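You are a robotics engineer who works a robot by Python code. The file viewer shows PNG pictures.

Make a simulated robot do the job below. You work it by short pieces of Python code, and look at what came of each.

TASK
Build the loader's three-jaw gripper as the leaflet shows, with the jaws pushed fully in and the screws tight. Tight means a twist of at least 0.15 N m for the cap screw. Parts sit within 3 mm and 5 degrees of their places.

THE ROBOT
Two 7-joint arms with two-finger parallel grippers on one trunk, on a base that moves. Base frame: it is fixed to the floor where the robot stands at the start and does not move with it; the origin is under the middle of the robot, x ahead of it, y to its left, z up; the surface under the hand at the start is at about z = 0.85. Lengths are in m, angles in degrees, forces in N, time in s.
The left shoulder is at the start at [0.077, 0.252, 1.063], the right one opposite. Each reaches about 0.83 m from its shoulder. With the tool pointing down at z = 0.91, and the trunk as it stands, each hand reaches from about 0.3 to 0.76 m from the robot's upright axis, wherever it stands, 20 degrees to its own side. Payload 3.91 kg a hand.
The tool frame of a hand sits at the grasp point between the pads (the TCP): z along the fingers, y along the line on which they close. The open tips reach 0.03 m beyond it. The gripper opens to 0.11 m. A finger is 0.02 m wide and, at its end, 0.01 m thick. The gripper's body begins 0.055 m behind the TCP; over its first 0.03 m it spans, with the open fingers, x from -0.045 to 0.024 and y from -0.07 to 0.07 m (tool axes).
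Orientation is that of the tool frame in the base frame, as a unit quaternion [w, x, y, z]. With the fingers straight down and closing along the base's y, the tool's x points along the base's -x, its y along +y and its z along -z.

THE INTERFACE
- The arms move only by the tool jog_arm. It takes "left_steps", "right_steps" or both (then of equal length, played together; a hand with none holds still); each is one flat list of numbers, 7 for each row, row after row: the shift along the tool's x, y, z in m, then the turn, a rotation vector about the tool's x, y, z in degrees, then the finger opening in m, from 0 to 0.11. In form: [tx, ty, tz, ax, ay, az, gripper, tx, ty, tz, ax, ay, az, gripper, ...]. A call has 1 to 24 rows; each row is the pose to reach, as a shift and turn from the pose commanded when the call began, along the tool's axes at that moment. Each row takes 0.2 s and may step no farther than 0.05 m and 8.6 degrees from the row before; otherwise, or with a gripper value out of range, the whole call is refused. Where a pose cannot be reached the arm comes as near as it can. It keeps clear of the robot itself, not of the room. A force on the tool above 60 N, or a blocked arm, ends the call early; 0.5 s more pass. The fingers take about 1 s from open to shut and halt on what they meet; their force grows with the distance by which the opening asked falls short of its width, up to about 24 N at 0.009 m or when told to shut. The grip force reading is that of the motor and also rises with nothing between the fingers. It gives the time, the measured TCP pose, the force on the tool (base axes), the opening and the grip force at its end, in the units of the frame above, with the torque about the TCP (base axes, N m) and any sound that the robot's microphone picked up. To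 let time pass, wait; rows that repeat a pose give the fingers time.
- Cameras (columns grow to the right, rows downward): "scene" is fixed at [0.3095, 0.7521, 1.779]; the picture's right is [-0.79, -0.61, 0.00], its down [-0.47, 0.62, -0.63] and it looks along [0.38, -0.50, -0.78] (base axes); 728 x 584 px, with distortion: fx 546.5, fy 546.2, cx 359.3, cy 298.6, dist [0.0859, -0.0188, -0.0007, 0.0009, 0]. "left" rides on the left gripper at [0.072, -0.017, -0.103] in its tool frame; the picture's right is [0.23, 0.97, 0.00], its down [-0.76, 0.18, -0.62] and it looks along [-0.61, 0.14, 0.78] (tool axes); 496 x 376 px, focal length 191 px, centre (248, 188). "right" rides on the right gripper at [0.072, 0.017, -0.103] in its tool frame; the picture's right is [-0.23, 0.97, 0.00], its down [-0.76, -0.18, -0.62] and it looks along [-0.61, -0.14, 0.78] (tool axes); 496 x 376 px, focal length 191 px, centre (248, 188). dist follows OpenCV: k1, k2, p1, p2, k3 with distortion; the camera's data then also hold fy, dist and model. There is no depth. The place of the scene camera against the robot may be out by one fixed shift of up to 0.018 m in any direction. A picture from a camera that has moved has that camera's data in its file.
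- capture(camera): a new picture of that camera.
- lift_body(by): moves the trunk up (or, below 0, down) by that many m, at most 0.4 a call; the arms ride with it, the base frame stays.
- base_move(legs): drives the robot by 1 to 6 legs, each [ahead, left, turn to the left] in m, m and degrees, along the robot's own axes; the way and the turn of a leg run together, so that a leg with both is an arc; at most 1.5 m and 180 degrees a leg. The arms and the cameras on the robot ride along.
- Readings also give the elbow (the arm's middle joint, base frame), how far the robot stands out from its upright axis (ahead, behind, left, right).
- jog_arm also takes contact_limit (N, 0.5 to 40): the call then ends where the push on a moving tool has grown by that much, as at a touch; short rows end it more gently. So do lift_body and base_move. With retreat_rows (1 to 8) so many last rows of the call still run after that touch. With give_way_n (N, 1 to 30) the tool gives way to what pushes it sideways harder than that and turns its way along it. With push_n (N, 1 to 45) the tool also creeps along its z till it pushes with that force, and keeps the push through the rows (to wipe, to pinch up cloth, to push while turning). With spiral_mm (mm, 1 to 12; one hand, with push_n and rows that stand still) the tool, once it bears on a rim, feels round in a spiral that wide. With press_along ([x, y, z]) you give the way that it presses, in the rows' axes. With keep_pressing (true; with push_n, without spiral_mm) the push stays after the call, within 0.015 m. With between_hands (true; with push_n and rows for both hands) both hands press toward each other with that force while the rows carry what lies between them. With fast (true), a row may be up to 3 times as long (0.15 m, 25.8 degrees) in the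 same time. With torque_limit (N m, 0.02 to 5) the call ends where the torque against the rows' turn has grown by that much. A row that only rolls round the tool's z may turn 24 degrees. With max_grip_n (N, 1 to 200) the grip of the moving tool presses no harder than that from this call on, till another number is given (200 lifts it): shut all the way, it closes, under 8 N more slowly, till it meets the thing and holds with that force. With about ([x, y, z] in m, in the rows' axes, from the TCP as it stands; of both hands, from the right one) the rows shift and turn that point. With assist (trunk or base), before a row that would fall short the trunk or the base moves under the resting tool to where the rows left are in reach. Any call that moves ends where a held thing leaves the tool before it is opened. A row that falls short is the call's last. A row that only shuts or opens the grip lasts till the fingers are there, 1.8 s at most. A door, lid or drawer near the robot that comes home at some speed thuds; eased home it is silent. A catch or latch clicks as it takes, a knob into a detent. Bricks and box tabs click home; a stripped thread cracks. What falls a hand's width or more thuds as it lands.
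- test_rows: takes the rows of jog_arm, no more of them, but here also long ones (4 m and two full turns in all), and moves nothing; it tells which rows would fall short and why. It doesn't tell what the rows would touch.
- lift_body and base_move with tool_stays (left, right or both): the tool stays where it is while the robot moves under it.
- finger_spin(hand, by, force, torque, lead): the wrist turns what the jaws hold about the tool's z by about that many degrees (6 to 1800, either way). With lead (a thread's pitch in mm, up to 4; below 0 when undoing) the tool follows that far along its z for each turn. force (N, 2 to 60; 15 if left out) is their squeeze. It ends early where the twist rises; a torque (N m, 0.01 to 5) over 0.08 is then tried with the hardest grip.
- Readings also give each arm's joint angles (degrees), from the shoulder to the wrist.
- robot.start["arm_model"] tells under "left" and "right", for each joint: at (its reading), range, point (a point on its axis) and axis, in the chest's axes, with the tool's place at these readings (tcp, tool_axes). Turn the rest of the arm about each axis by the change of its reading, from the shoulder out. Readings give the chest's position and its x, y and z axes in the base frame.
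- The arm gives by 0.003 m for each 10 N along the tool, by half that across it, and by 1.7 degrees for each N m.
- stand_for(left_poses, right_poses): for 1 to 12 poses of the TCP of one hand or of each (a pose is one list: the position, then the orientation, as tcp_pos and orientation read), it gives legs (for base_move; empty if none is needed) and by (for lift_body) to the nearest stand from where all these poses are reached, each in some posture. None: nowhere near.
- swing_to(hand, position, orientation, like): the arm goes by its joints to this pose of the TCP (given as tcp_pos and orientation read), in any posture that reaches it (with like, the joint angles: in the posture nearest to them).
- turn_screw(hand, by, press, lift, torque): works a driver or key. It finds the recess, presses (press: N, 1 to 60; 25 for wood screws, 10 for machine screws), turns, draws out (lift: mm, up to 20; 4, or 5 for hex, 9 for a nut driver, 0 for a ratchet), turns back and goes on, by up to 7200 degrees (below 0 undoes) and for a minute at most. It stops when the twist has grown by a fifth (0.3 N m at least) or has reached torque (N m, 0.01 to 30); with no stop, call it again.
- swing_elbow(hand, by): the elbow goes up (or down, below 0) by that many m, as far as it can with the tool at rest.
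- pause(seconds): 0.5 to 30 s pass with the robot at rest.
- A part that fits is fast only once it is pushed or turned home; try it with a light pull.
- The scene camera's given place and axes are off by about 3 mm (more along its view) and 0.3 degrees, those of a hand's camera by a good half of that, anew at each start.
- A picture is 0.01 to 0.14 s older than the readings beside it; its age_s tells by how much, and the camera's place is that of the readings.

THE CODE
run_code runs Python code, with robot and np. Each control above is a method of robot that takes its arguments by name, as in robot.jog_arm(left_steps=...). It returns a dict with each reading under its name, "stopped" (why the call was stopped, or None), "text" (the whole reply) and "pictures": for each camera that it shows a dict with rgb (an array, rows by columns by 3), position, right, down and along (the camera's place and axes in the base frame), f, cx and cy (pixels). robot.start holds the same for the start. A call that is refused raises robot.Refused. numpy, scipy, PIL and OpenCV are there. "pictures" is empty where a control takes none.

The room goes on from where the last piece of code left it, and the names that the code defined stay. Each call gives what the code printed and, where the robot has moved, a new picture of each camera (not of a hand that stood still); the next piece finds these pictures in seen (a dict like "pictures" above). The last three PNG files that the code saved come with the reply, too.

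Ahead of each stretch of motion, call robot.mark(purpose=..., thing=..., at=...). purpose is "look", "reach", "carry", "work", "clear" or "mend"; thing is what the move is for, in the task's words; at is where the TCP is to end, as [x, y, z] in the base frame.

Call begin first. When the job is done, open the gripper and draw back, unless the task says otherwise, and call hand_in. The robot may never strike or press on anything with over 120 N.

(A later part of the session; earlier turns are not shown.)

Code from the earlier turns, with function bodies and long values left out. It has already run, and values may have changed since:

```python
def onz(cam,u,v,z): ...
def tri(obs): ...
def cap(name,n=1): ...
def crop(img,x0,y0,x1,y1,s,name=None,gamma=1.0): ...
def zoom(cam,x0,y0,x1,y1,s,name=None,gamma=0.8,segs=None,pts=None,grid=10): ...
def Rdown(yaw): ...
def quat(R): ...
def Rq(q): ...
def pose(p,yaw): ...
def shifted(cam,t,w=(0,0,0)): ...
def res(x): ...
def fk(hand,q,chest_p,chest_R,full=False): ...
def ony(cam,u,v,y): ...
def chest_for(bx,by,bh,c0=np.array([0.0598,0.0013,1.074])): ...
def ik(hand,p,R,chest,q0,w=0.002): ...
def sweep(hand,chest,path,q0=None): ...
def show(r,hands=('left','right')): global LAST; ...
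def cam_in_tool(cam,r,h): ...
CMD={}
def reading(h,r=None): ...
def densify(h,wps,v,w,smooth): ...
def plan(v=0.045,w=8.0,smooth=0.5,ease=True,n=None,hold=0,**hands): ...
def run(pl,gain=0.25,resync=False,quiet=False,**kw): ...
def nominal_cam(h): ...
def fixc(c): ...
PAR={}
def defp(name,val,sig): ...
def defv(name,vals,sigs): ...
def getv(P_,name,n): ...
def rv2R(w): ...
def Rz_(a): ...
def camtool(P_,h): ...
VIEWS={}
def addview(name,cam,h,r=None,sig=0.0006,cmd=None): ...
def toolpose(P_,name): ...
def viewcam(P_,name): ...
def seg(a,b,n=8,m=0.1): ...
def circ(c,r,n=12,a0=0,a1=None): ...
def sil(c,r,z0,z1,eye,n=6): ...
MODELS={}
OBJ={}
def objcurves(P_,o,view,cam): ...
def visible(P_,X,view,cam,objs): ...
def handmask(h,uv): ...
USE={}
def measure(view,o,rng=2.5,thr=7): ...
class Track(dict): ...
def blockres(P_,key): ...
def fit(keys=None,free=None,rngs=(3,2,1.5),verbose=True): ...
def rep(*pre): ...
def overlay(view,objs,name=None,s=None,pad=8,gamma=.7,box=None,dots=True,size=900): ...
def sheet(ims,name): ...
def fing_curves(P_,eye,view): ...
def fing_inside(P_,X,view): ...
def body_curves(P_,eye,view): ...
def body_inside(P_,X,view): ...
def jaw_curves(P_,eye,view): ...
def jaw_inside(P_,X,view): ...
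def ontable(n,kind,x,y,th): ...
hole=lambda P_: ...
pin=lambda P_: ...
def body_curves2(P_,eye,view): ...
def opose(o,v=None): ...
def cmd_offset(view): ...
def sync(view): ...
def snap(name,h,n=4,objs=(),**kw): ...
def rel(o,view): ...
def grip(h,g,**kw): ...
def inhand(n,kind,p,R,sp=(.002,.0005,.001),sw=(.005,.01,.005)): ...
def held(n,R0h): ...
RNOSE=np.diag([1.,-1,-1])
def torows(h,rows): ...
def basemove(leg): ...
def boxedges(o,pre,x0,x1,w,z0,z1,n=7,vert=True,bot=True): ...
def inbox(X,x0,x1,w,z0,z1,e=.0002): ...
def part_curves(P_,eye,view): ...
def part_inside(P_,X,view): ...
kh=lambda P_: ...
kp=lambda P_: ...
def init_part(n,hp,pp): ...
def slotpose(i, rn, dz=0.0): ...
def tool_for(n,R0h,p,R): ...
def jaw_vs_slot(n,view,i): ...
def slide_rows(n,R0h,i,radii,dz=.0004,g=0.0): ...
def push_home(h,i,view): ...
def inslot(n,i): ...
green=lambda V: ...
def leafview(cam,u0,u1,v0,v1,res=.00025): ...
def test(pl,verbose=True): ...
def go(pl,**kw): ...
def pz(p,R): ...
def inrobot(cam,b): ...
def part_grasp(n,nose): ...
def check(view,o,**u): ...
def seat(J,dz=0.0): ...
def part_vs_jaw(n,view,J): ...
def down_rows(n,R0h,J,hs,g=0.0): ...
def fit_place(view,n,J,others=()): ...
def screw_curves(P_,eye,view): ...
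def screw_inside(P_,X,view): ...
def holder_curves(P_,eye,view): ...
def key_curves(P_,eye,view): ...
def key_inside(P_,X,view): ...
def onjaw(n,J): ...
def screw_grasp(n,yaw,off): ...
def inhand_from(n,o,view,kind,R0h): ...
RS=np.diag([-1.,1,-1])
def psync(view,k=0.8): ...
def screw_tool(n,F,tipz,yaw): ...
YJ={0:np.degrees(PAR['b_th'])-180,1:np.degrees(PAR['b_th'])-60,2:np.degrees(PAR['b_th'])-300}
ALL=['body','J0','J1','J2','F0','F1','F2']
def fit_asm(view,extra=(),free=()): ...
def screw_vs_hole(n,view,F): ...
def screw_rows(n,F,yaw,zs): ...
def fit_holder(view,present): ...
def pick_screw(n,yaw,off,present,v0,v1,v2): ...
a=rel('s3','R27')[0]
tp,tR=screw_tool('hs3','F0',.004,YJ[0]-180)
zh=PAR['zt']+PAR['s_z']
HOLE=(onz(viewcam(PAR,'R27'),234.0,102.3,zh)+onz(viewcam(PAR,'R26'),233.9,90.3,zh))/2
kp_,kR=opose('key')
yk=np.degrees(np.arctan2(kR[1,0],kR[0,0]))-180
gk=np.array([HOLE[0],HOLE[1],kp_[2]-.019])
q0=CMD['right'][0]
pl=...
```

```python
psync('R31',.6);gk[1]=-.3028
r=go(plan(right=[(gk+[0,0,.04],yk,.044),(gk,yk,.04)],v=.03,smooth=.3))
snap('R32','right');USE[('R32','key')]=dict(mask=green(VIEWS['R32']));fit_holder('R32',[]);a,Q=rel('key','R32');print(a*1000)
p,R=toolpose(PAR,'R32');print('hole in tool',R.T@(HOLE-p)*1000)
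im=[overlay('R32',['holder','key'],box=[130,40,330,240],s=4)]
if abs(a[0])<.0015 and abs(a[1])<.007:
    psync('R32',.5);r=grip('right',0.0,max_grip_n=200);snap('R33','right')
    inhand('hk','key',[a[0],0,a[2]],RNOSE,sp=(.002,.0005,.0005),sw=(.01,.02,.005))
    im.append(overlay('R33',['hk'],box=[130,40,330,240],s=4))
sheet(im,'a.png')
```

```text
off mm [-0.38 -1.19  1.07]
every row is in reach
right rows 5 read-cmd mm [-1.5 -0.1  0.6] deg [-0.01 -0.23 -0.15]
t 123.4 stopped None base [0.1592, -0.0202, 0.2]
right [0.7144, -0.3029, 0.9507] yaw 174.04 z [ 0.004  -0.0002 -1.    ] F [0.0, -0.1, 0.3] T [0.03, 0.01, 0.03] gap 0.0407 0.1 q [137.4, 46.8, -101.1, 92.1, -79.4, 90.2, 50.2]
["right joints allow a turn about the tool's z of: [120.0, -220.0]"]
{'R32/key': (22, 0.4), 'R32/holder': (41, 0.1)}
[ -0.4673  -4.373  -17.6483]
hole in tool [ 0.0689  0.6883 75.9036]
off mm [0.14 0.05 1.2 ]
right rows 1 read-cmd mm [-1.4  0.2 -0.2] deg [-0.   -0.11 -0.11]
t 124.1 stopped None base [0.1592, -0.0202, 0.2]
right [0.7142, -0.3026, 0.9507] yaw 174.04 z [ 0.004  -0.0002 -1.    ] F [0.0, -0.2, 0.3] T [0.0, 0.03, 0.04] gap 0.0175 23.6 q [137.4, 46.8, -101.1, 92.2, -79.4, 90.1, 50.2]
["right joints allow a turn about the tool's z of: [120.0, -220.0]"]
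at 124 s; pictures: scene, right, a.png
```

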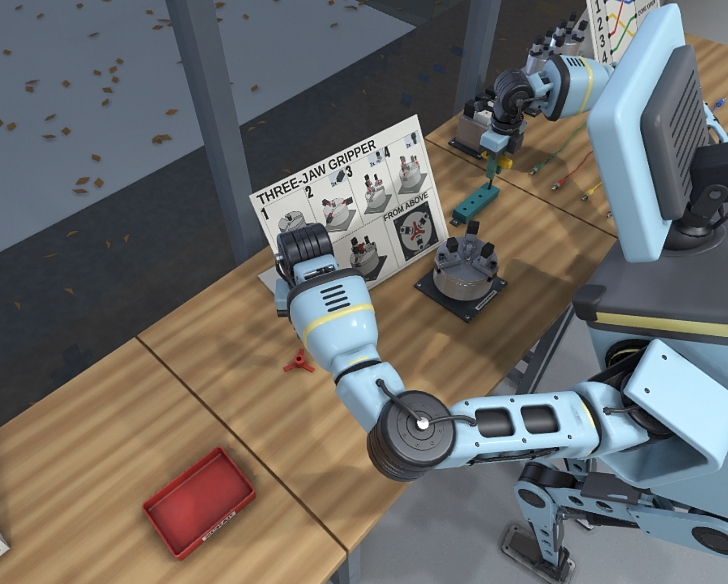

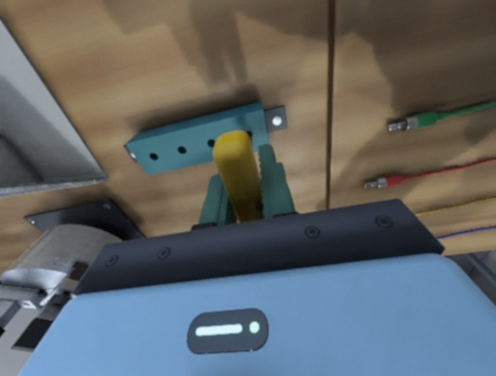

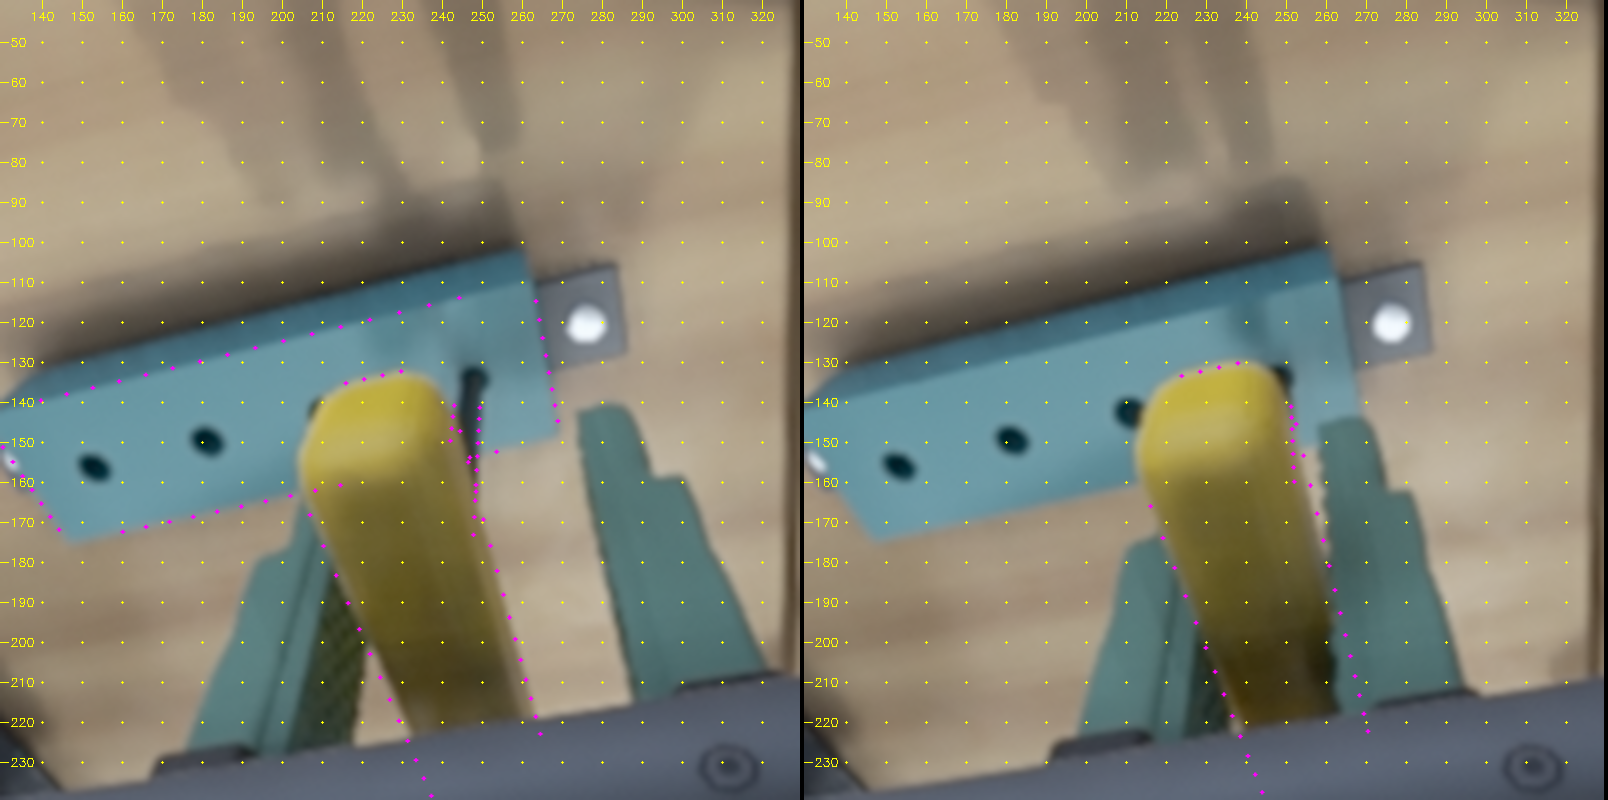

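```python
def screwtop(F,up=.006): p,R=opose(F);return p+[0,0,PAR['k_H']+up+PAR['s_hh']]
KT=np.array([0,0,getv(PAR,'hk_p',3)[2]+.1175])
def key_tool(F,above,yaw):
    R=Rdown(yaw);return screwtop(F)+[0,0,above]-R@KT,R
tp,tR=key_tool('F1',.014,-150);print(tp)
q0=CMD['right'][0]
pl=plan(right=[(q0+[0,0,.05],None),(q0+[-.005,.015,.11],None),(tp+[.012,-.04,.025],tR),(tp+[0,0,.015],tR),(tp,tR)],v=.035,smooth=.4)
robot.mark(purpose='carry',thing='hex key to the far-right screw',at=list(map(float,tp)))
r=go(pl)
snap('R34','right');S5=cap('scene',6);addview('S5',S5,'scene')
fit_asm('R34',['hk'])
p,R=toolpose(PAR,'R34')
sheet([zoom(viewcam(PAR,'R34'),215,90,285,150,12,None,.6,pts=[p+R@KT,screwtop('F1')]),zoom(viewcam(PAR,'S5'),450,190,500,255,11,None,.6,pts=[p+R@KT,screwtop('F1')])],'a.png')
```

```text
[ 0.6383 -0.0597  1.0826]
every row is in reach
right rows 13 read-cmd mm [ 0.6  3.6 -2.8] deg [-0.12  0.44 -0.34]
t 127.1 stopped None base [0.1592, -0.0203, 0.2]
right [0.6389, -0.0561, 1.0798] yaw -150.34 z [-0.0077 -0.002  -1.    ] F [0.7, -0.3, -1.7] T [0.01, 0.02, -0.03] gap 0.0176 23.9 q [146.6, 16.6, -89.5, 88.2, -65.6, 98.5, 44.0]
["right joints allow a turn about the tool's z of: [140.0, -220.0]"]
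at 127 s; pictures: scene, right, a.png
```

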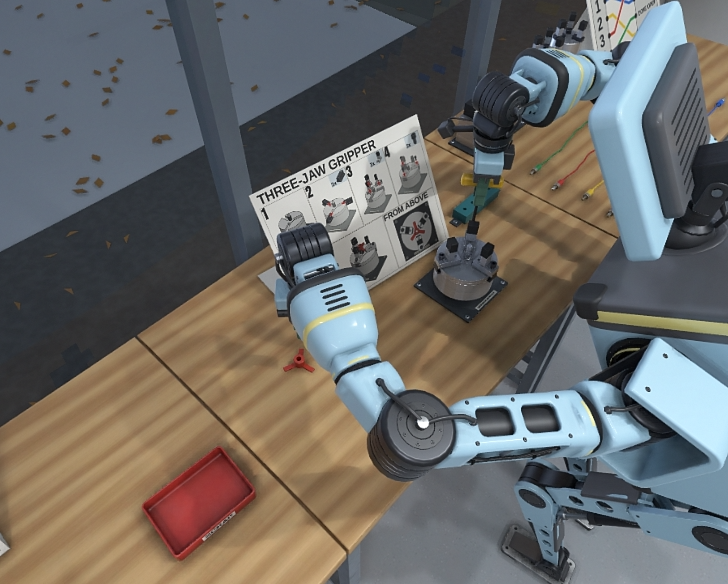

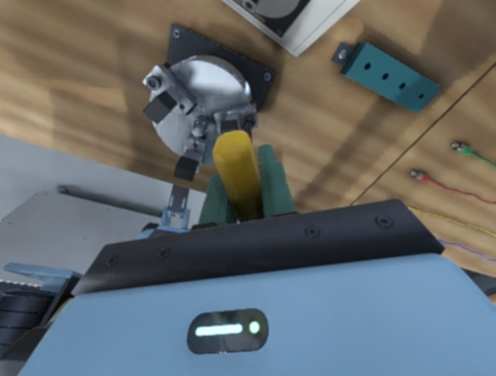

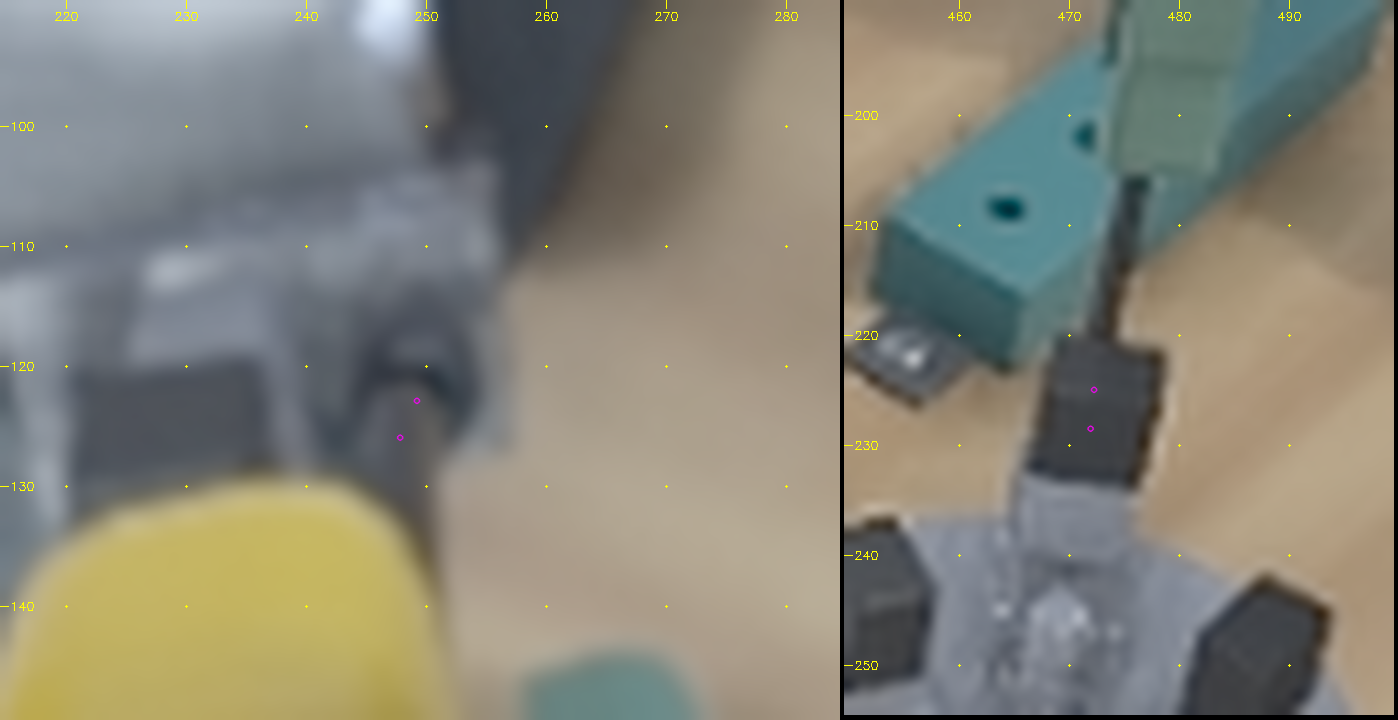

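```python
def key_curves2(P_,eye,view):
    o=key_curves(P_,eye,view)
    for j,cc in enumerate(sil(np.zeros(3),P_['y_r'],-.115,-.012,eye,30)): o[f'shaft{j}']=cc
    a=np.arctan2(eye[1],eye[0]);o['tip']=circ([0,0,-P_['y_len']],P_['y_r'],5,a-.7,a+.7)
    return o
defp('y_len',.1175,.001)
MODELS['key2']=(key_curves2,key_inside)
pf_=OBJ['hk'][1];OBJ['hk']=('key2',pf_);OBJ['hkS5']=('key2',lambda P_,v:pf_(P_,'R34'))
USE[('R34','hk')]=dict(mask=green(VIEWS['R34']));USE[('R33','hk')]=dict(mask=green(VIEWS['R33']),only=['long','end'])
USE[('S5','hkS5')]=dict(only=['shaft'],mask=lambda uv:(uv[:,1]>207)&(uv[:,1]<219))
for o in ('F0','F1','F2','body'): USE[('S5',o)]=dict(occ=[a for a in ALL if a!=o],skip=['hole','pin','slot','end','floor','bbot'])
fit([k for k in USE if k[0] in('R34','S5') or k[1]=='hk'],free=['R34_','hk_','y_len'],rngs=(2.5,1.5));rep('hk','y_len','R34')
def key_tip_tool(): return getv(PAR,'hk_p',3)+rv2R(getv(PAR,'hk_w',3))@np.array([0,0,PAR['y_len']])
KT=key_tip_tool();print(KT*1000)
p,R=toolpose(PAR,'R34');print('tip - head',(p+R@KT-screwtop('F1'))*1000)
sheet([overlay('R34',['hk'],box=[205,100,275,170],s=11,gamma=.6),overlay('S5',['hkS5','F1'],box=[450,170,500,245],s=11,gamma=.6)],'a.png')
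```

```text
{'R34/body': (83, 0.23), 'R34/J0': (1, 1.24), 'R34/J1': (18, 0.28), 'R34/J2': (6, 0.4), 'R34/F0': (70, 0.24), 'R34/F1': (41, 0.21), 'R34/F2': (77, 0.66), 'R34/hk': (34, 0.13), 'R33/hk': (2, 0.7), 'S5/hkS5': (23, 0.08), 'S5/F0': (62, 0.16), 'S5/F1': (68, 0.2), 'S5/F2': (74, 0.43), 'S5/body': (135, 0.16)}
hk_p0=0.12(0.18) hk_p1=-0.06(0.22) hk_p2=-17.61(0.45) hk_w0=-0.42(0.16) hk_w1=0.71(0.16) hk_w2=0.01(0.27)
y_len=117.58(0.87)
R34_t0=-0.67(0.16) R34_t1=-1.14(0.13) R34_t2=-0.79(0.23) R34_w0=0.02(0.05) R34_w1=-0.03(0.05) R34_w2=-0.05(0.05)
[ 1.5709  0.7872 99.9556]
tip - head [ 1.7359  1.652  10.7944]
at 127 s; pictures: a.png
```

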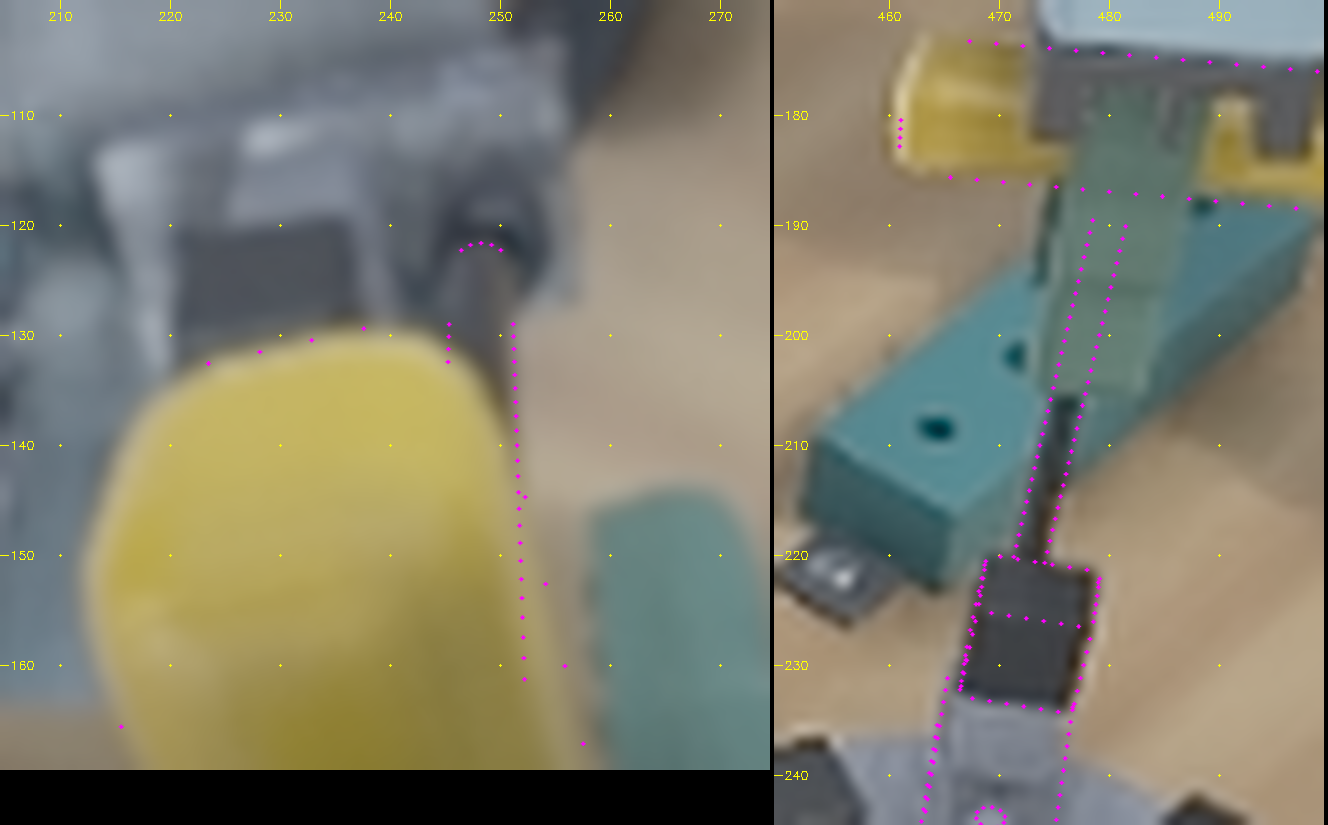

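```python
for F in ('F0','F1','F2'):
    n='S'+F;defv(n+'_p',[0,0,.006],(.001,.001,.002))
    OBJ[n]=('screw',lambda P_,v,n=n,F=F:(lambda pr:(pr[0]+pr[1]@(getv(P_,n+'_p',3)+[0,0,P_['k_H']]),pr[1]))(OBJ[F][1](P_,v)))
sheet([overlay('R34',ALL+['SF0','SF1','SF2'],box=[135,45,265,190],s=7,gamma=.7),overlay('S5',ALL+['SF0','SF1','SF2'],box=[432,215,505,290],s=10)],'a.png')
```

```text
at 127 s; pictures: a.png
```

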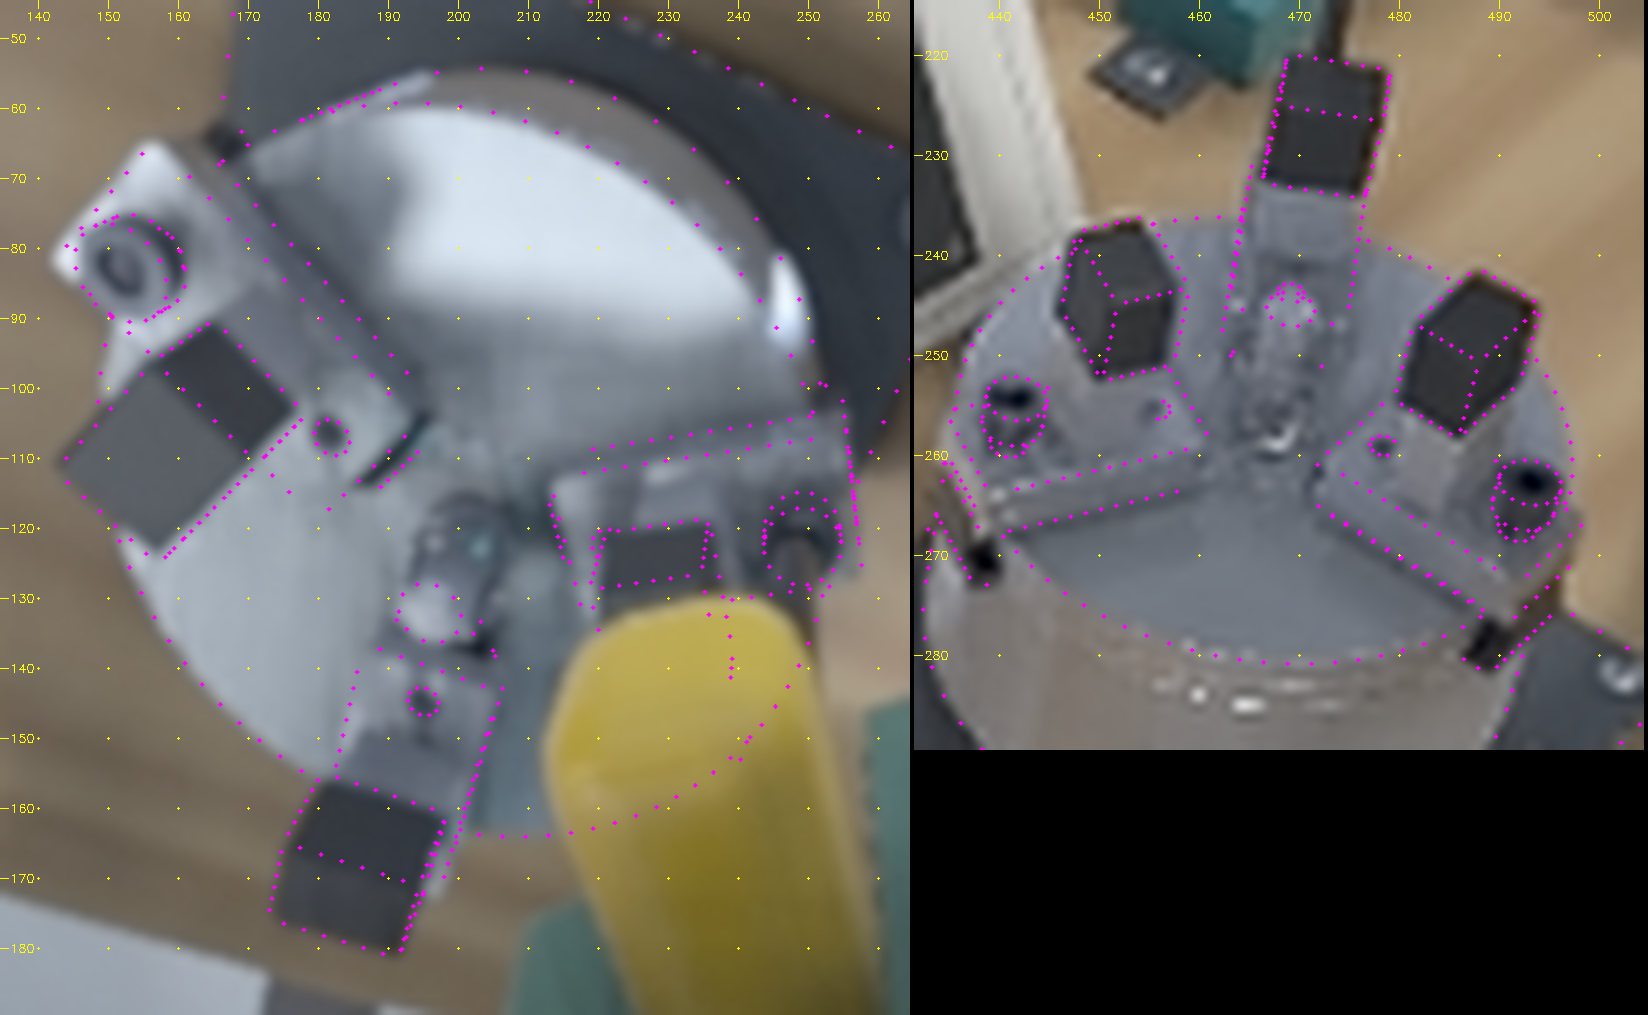

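```python
psync('R34',.7)
tp,tR=key_tool('F1',.006,-150)
r=go(plan(right=[(tp,tR)],v=.003),gain=0)
def key_check(view,F):
    snap(view,'right');USE[(view,'hk')]=dict(mask=green(VIEWS[view]))
    for o in ALL:
        USE[(view,o)]=dict(occ=[a for a in ALL+['hk','SF0','SF1','SF2'] if a!=o],mask=green(VIEWS[view]),skip={'b':['slot','end','floor'],'J':['hole','fl','pin'],'F':['hole','pin','bbot']}[o[0]])
    fit([k for k in USE if k[0]==view and k[1]!='hk'],free=[view+'_'],rngs=(2.5,1.5),verbose=False)
    p,R=toolpose(PAR,view);d=p+R@KT-screwtop(F);print('tip - head',np.round(d*1000,2),'tool z',np.round(R[:,2],4));return d
key_check('R35','F1')
overlay('R35',['hk','F1','SF1'],'a.png',box=[205,95,275,165],s=11,gamma=.6)
```

```text
off mm [ 0.55  0.89 -2.4 ]
every row is in reach
right rows 4 read-cmd mm [-0.6  0.8  1. ] deg [0.11 0.03 0.13]
t 128.1 stopped None base [0.1592, -0.0202, 0.2]
right [0.6359, -0.059, 1.0757] yaw -149.87 z [-0.0005  0.0019 -1.    ] F [0.1, -0.6, -1.3] T [-0.02, 0.0, 0.01] gap 0.0176 24.7 q [146.3, 17.4, -89.4, 90.0, -66.1, 97.6, 44.3]
["right joints allow a turn about the tool's z of: [140.0, -220.0]"]
tip - head [0.07 0.52 6.61] tool z [ 0.0004  0.0025 -1.    ]
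at 128 s; pictures: scene, right, a.png
```

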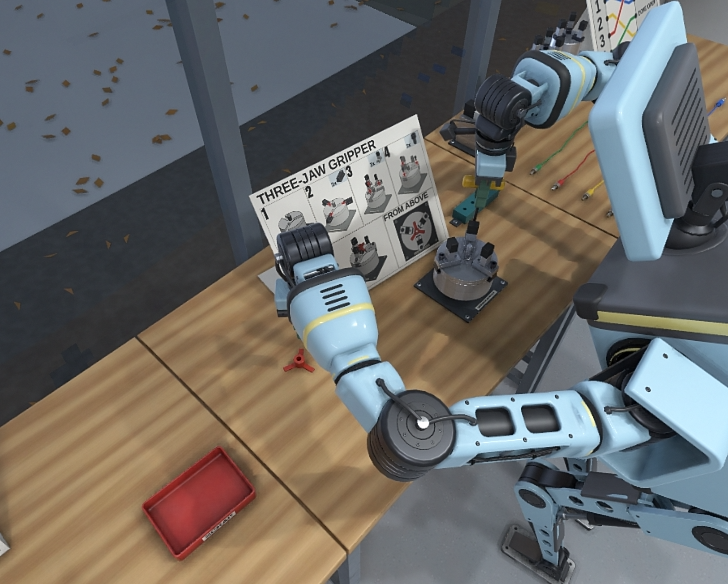

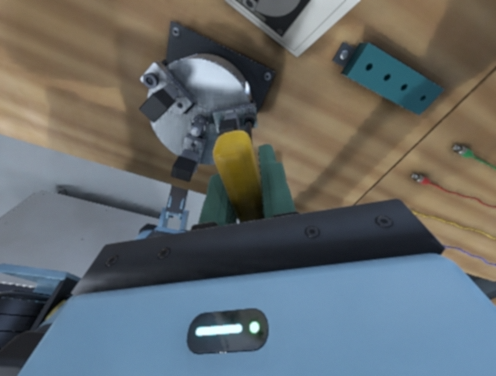

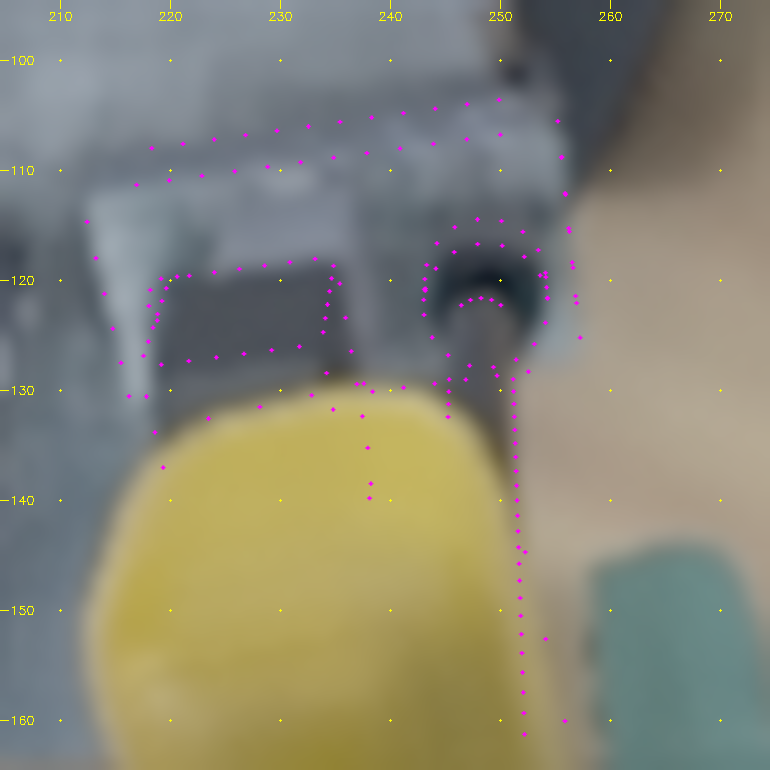

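```python
robot.mark(purpose='work',thing='tighten the far-right cap screw',at=list(map(float,tp-[0,0,.015])))
r=robot.turn_screw(hand='right',by=3600,press=10,lift=5,torque=0.3)
print(r['text']);show(r,['right'])
CMD['right'][0],CMD['right'][1]=reading('right')
key_check('R36','F1')
overlay('R36',['hk','F1','SF1'],'a.png',box=[190,80,300,180],s=9,gamma=.6)
```

```text
t: 190.9
left_tcp_pos: [0.7187, 0.3619, 1.0114]
left_orientation: [0.001, 0.422, 0.907, -0.002]
left_wrist_force: [0.0, 0.3, -0.2]
left_mean force: [0.05, 0.01, -0.01]
left_wrist_torque: [0.02, -0.03, 0.0]
left_finger_gap: 0.04
left_finger_force: 0.0
left_joint angles: [138.0, 54.1, -92.2, 82.7, 98.4, -101.9, -20.6]
left_elbow: [0.4451, 0.4819, 1.1342]
right_tcp_pos: [0.6375, -0.0585, 1.0693]
right_orientation: [-0.003, 0.493, 0.87, 0.006]
right_wrist_force: [0.3, 1.0, -0.2]
right_mean force: [0.04, -0.02, 3.55]
right_wrist_torque: [0.04, -0.04, -0.02]
right_finger_gap: 0.0176
right_finger_force: 24.7
right_joint angles: [143.1, 17.4, -85.5, 90.2, -69.1, 99.8, -45.4]
right_elbow: [0.5377, -0.3484, 1.1931]
trunk travel left (down, up): [-0.335, 0.179]
robot x, y, heading: [0.1592, -0.0202, 0.2]
stands out: [0.621, 0.31, 0.57, 0.386]
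chest position: [0.2155, -0.0227, 1.0827]
chest axes: [[0.8511, 0.0008, -0.5251], [-0.001, 1.0, 0.0], [0.5251, 0.0005, 0.8511]]
turned: 0.0
stopped: the bit has found no recess
t 190.9 stopped the bit has found no recess base [0.1592, -0.0202, 0.2]
right [0.6375, -0.0585, 1.0693] yaw -59.08 z [ 0.0007  0.0134 -0.9999] F [0.3, 1.0, -0.2] T [0.04, -0.04, -0.02] gap 0.0176 24.7 q [143.1, 17.4, -85.5, 90.2, -69.1, 99.8, -45.4]
tip - head [-0.14  4.62  0.74] tool z [-0.0006  0.0115 -0.9999]
at 191 s; pictures: scene, right, a.png
```

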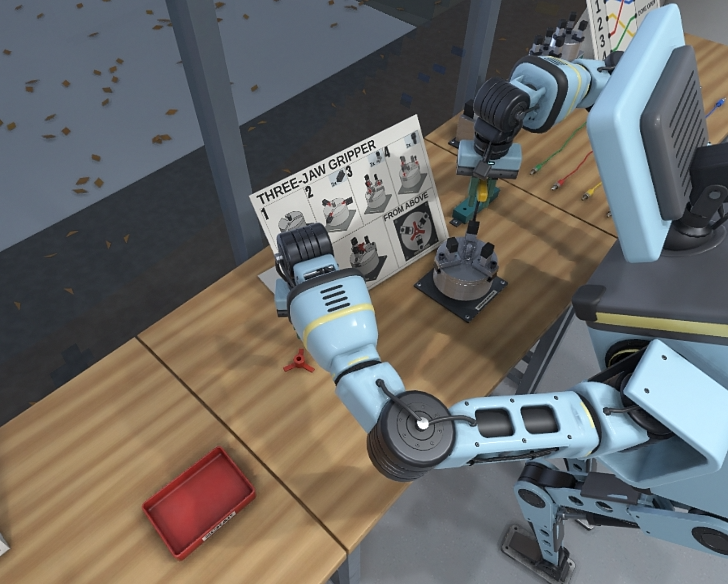

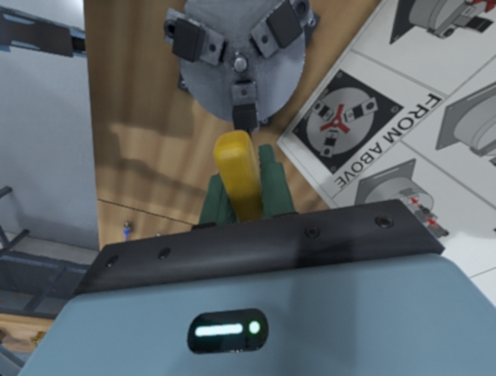

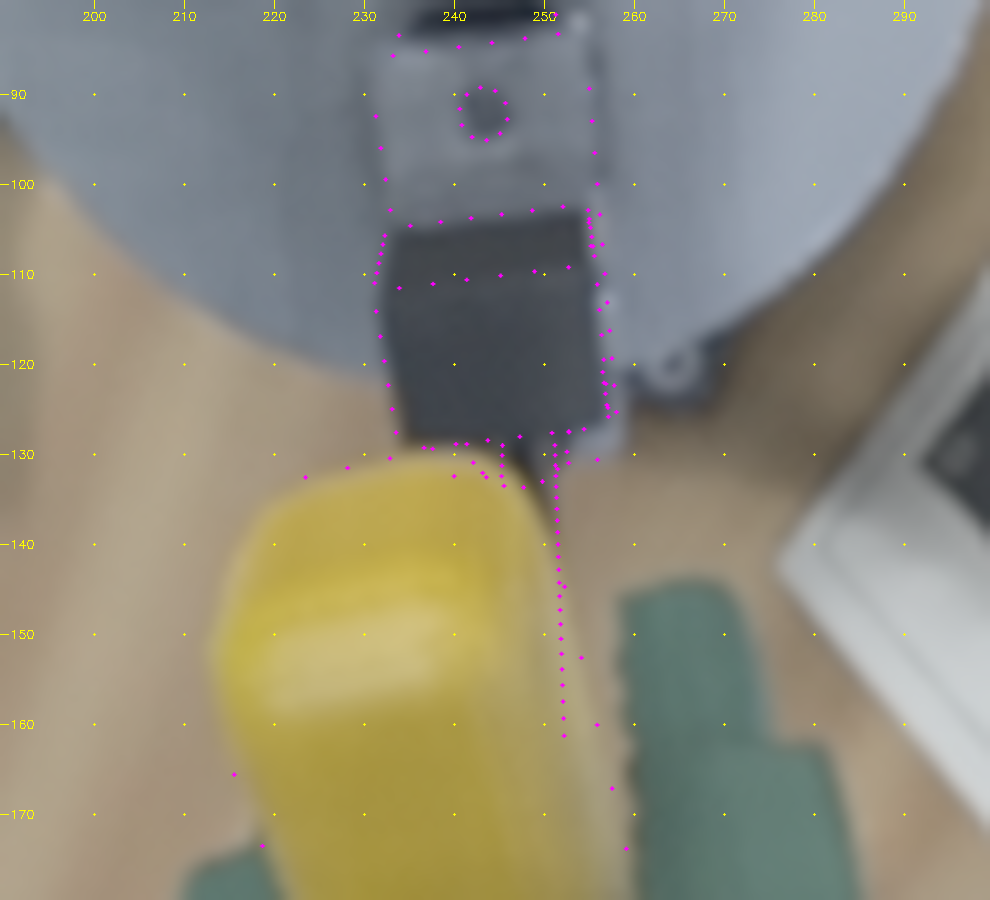

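```python
S6=cap('scene',6);addview('S6',S6,'scene')
OBJ['hkS6']=('key2',lambda P_,v:pf_(P_,'R36'))
sheet([overlay('S6',['hkS6','F1'],box=[455,170,505,245],s=12,gamma=.6),overlay('R36',ALL+['SF0','SF2'],box=[150,0,320,140],s=6)],'a.png')
for k in ('R34','R35','R36'): print(k,toolpose(PAR,k)[0],VIEWS[k]['p'])
sheet([zoom(viewcam(PAR,v),235,110,265,145,16,None,.5) for v in ('R34','R35','R36')],'b.png')
```

```text
R34 [ 0.639  -0.0579  1.0795] [ 0.6397 -0.0568  1.0803]
R35 [ 0.6366 -0.0596  1.0753] [ 0.6367 -0.059   1.0762]
R36 [ 0.6384 -0.058   1.0694] [ 0.6387 -0.0579  1.0702]
at 191 s; pictures: a.png, b.png
```

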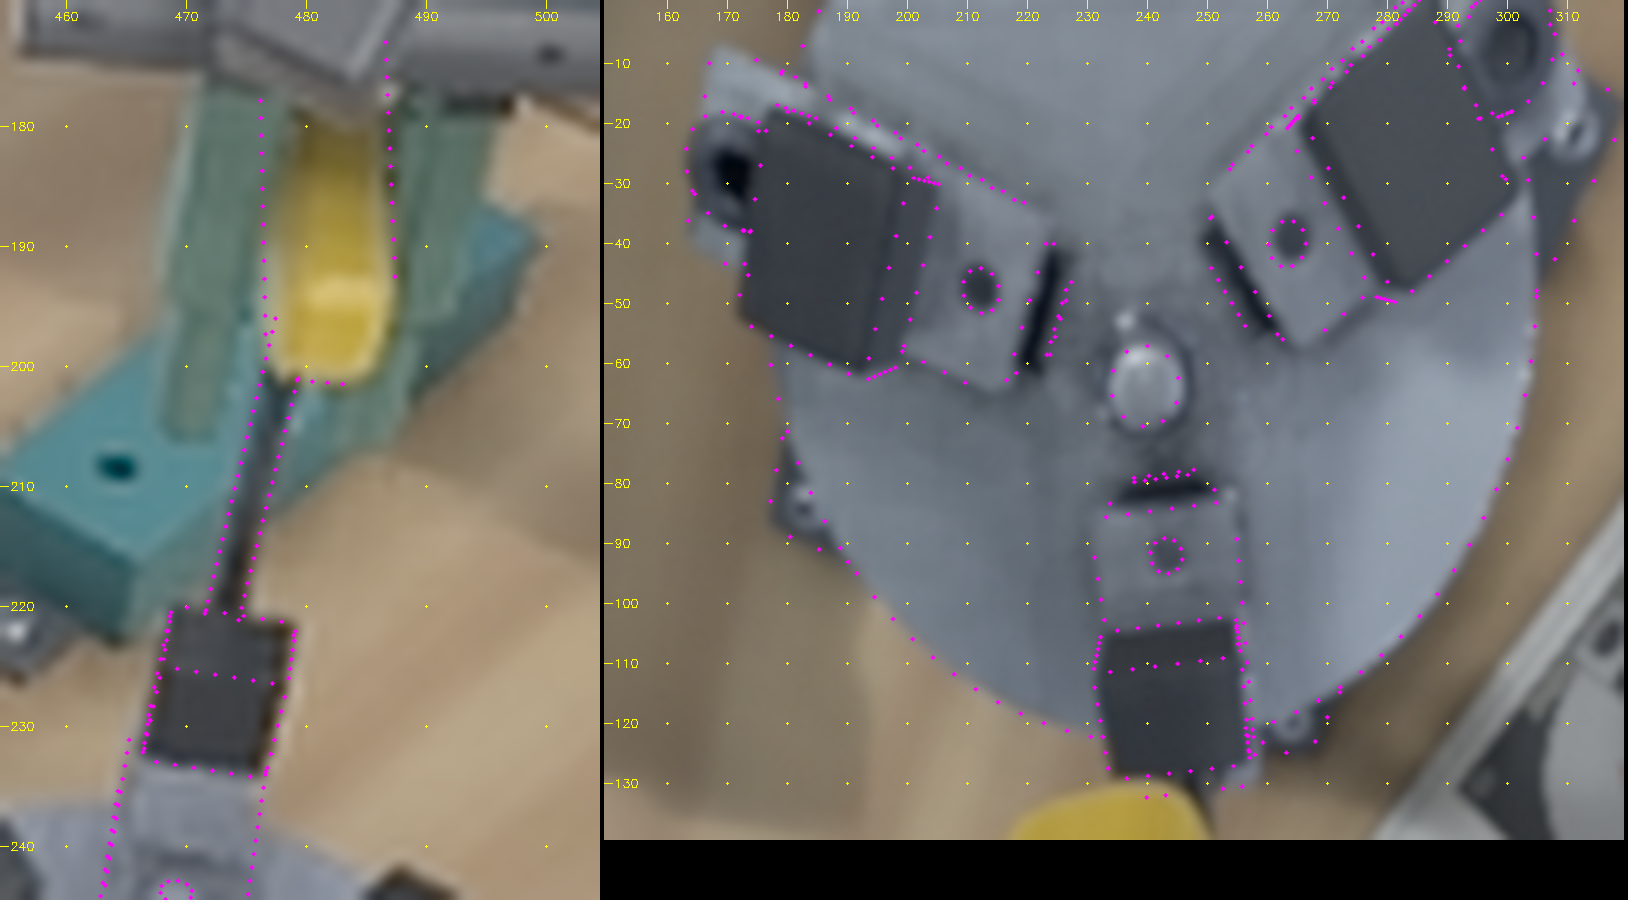

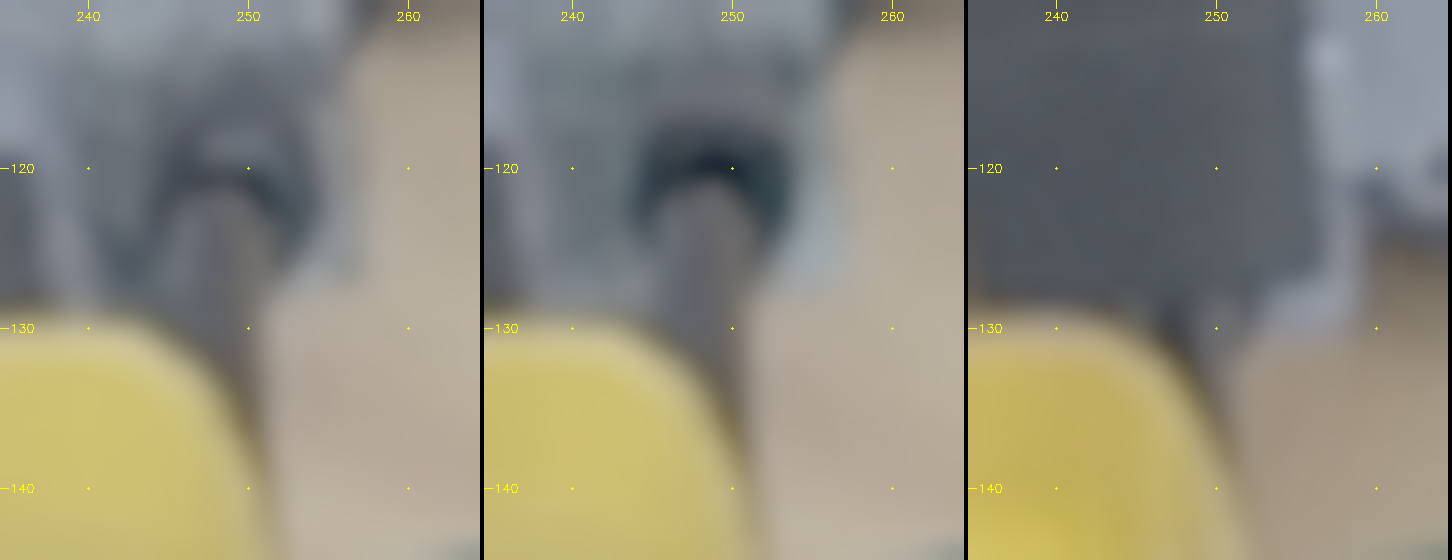

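```python
sync('R36')
def spin_rows(F,above,y0,y1,step=20,above0=None):
    n=max(1,int(np.ceil(abs(y1-y0)/step)));a0=above if above0 is None else above0
    return [(*key_tool(F,a0+(above-a0)*t,y0+(y1-y0)*t),0.0) for t in np.linspace(0,1,n+1)[1:]]
p0,R0_,_=CMD['right']
rows=[(p0+[0,0,.004],R0_,0.0)]+spin_rows('F1',.005,-59,50,step=8)
robot.mark(purpose='mend',thing='hex key over the far-right screw',at=list(map(float,rows[-1][0])))
r=go({'right':rows},gain=0)
key_check('R37','F1')
sheet([overlay('R37',['hk','F1','SF1'],box=[215,95,285,155],s=12,gamma=.6),zoom(viewcam(PAR,'R37'),215,95,285,155,12,None,.5)],'a.png')
```

```text
sync mm [0.86 0.48 0.07] deg [-0.11  0.07  0.07]
every row is in reach
right rows 15 read-cmd mm [ 0.6 -0.5 -0.7] deg [0.31 0.15 0.05]
t 194.3 stopped None base [0.1592, -0.0202, 0.2]
right [0.6405, -0.0595, 1.073] yaw 50.05 z [-0.0025  0.0054 -1.    ] F [0.1, 0.2, -0.8] T [-0.01, 0.04, -0.04] gap 0.0176 24.1 q [139.7, 16.6, -80.8, 88.9, -72.2, 104.0, -153.9]
["right joints allow a turn about the tool's z of: [340.0, -20.0]"]
tip - head [0.62 0.57 3.92] tool z [-0.0025  0.0038 -1.    ]
at 194 s; pictures: scene, right, a.png
```

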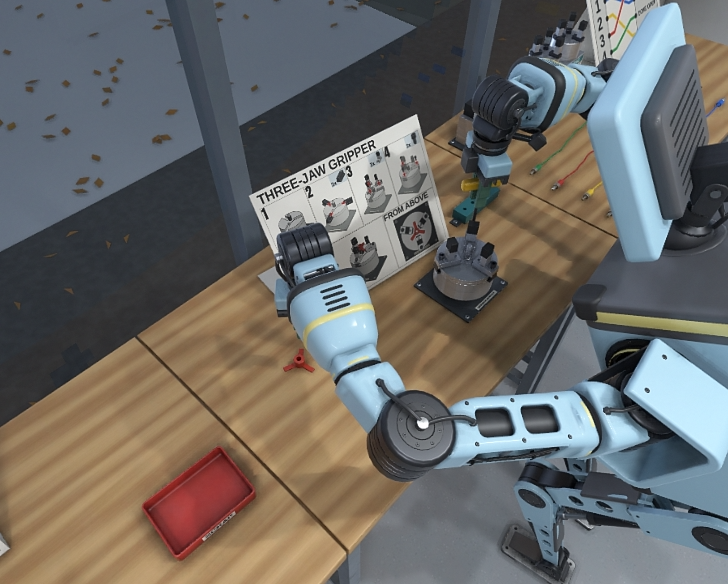

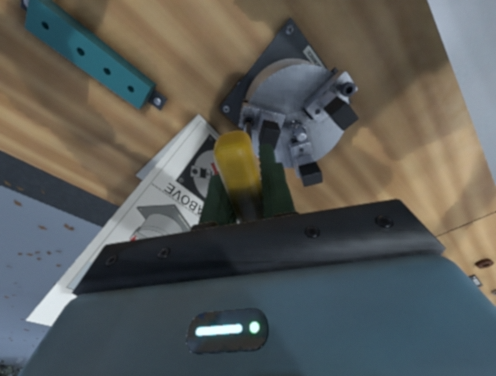

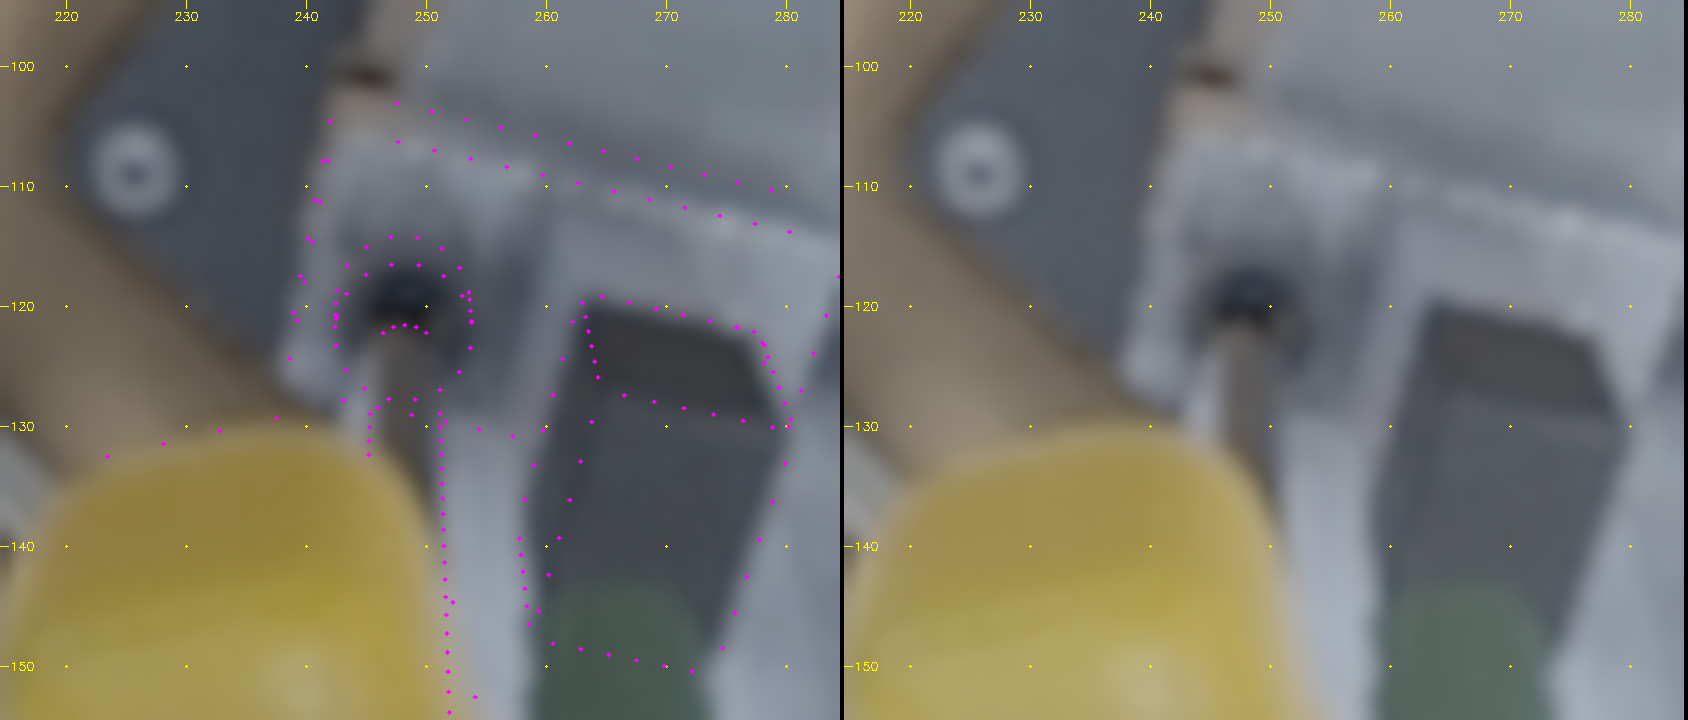

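```python
psync('R37',.6)
rows=[(*key_tool('F1',z,50),0.0) for z in np.arange(.0025,-.014,-.0015)]
robot.mark(purpose='work',thing='set the hex key into the far-right screw',at=list(map(float,key_tool('F1',-.003,50)[0])))
r=go({'right':rows},contact_limit=5,gain=0)
key_check('R38','F1')
sheet([overlay('R38',['hk','F1','SF1'],box=[215,95,285,155],s=12,gamma=.6),zoom(viewcam(PAR,'R38'),215,95,285,155,12,None,.5)],'a.png')
```

```text
off mm [ 0.87  0.19 -1.08]
every row is in reach
right rows 11 read-cmd mm [-0.2 -0.2 12.5] deg [ 0.05 -0.1  -0.05]
t 196.2 stopped stopped in row 7 (right hand): the force on the tool changed by as much as was asked; the commanded pose now lies on the row's line, as far along as the tool got base [0.1592, -0.0202, 0.2]
right [0.6397, -0.0592, 1.0687] yaw 49.95 z [ 0.0018  0.0008 -1.    ] F [0.0, 0.1, 1.2] T [0.02, 0.01, 0.0] gap 0.0176 24.0 q [139.3, 16.8, -81.0, 90.0, -72.7, 103.6, -153.2]
["right joints allow a turn about the tool's z of: [340.0, -20.0]", "stopped in row 7 (right hand): the force on the tool changed by as much as was asked; the commanded pose now lies on the row's line, as far along as the tool got"]
tip - head [-0.41  0.16 -1.31] tool z [ 0.0021 -0.0004 -1.    ]
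at 196 s; pictures: scene, right, a.png
```

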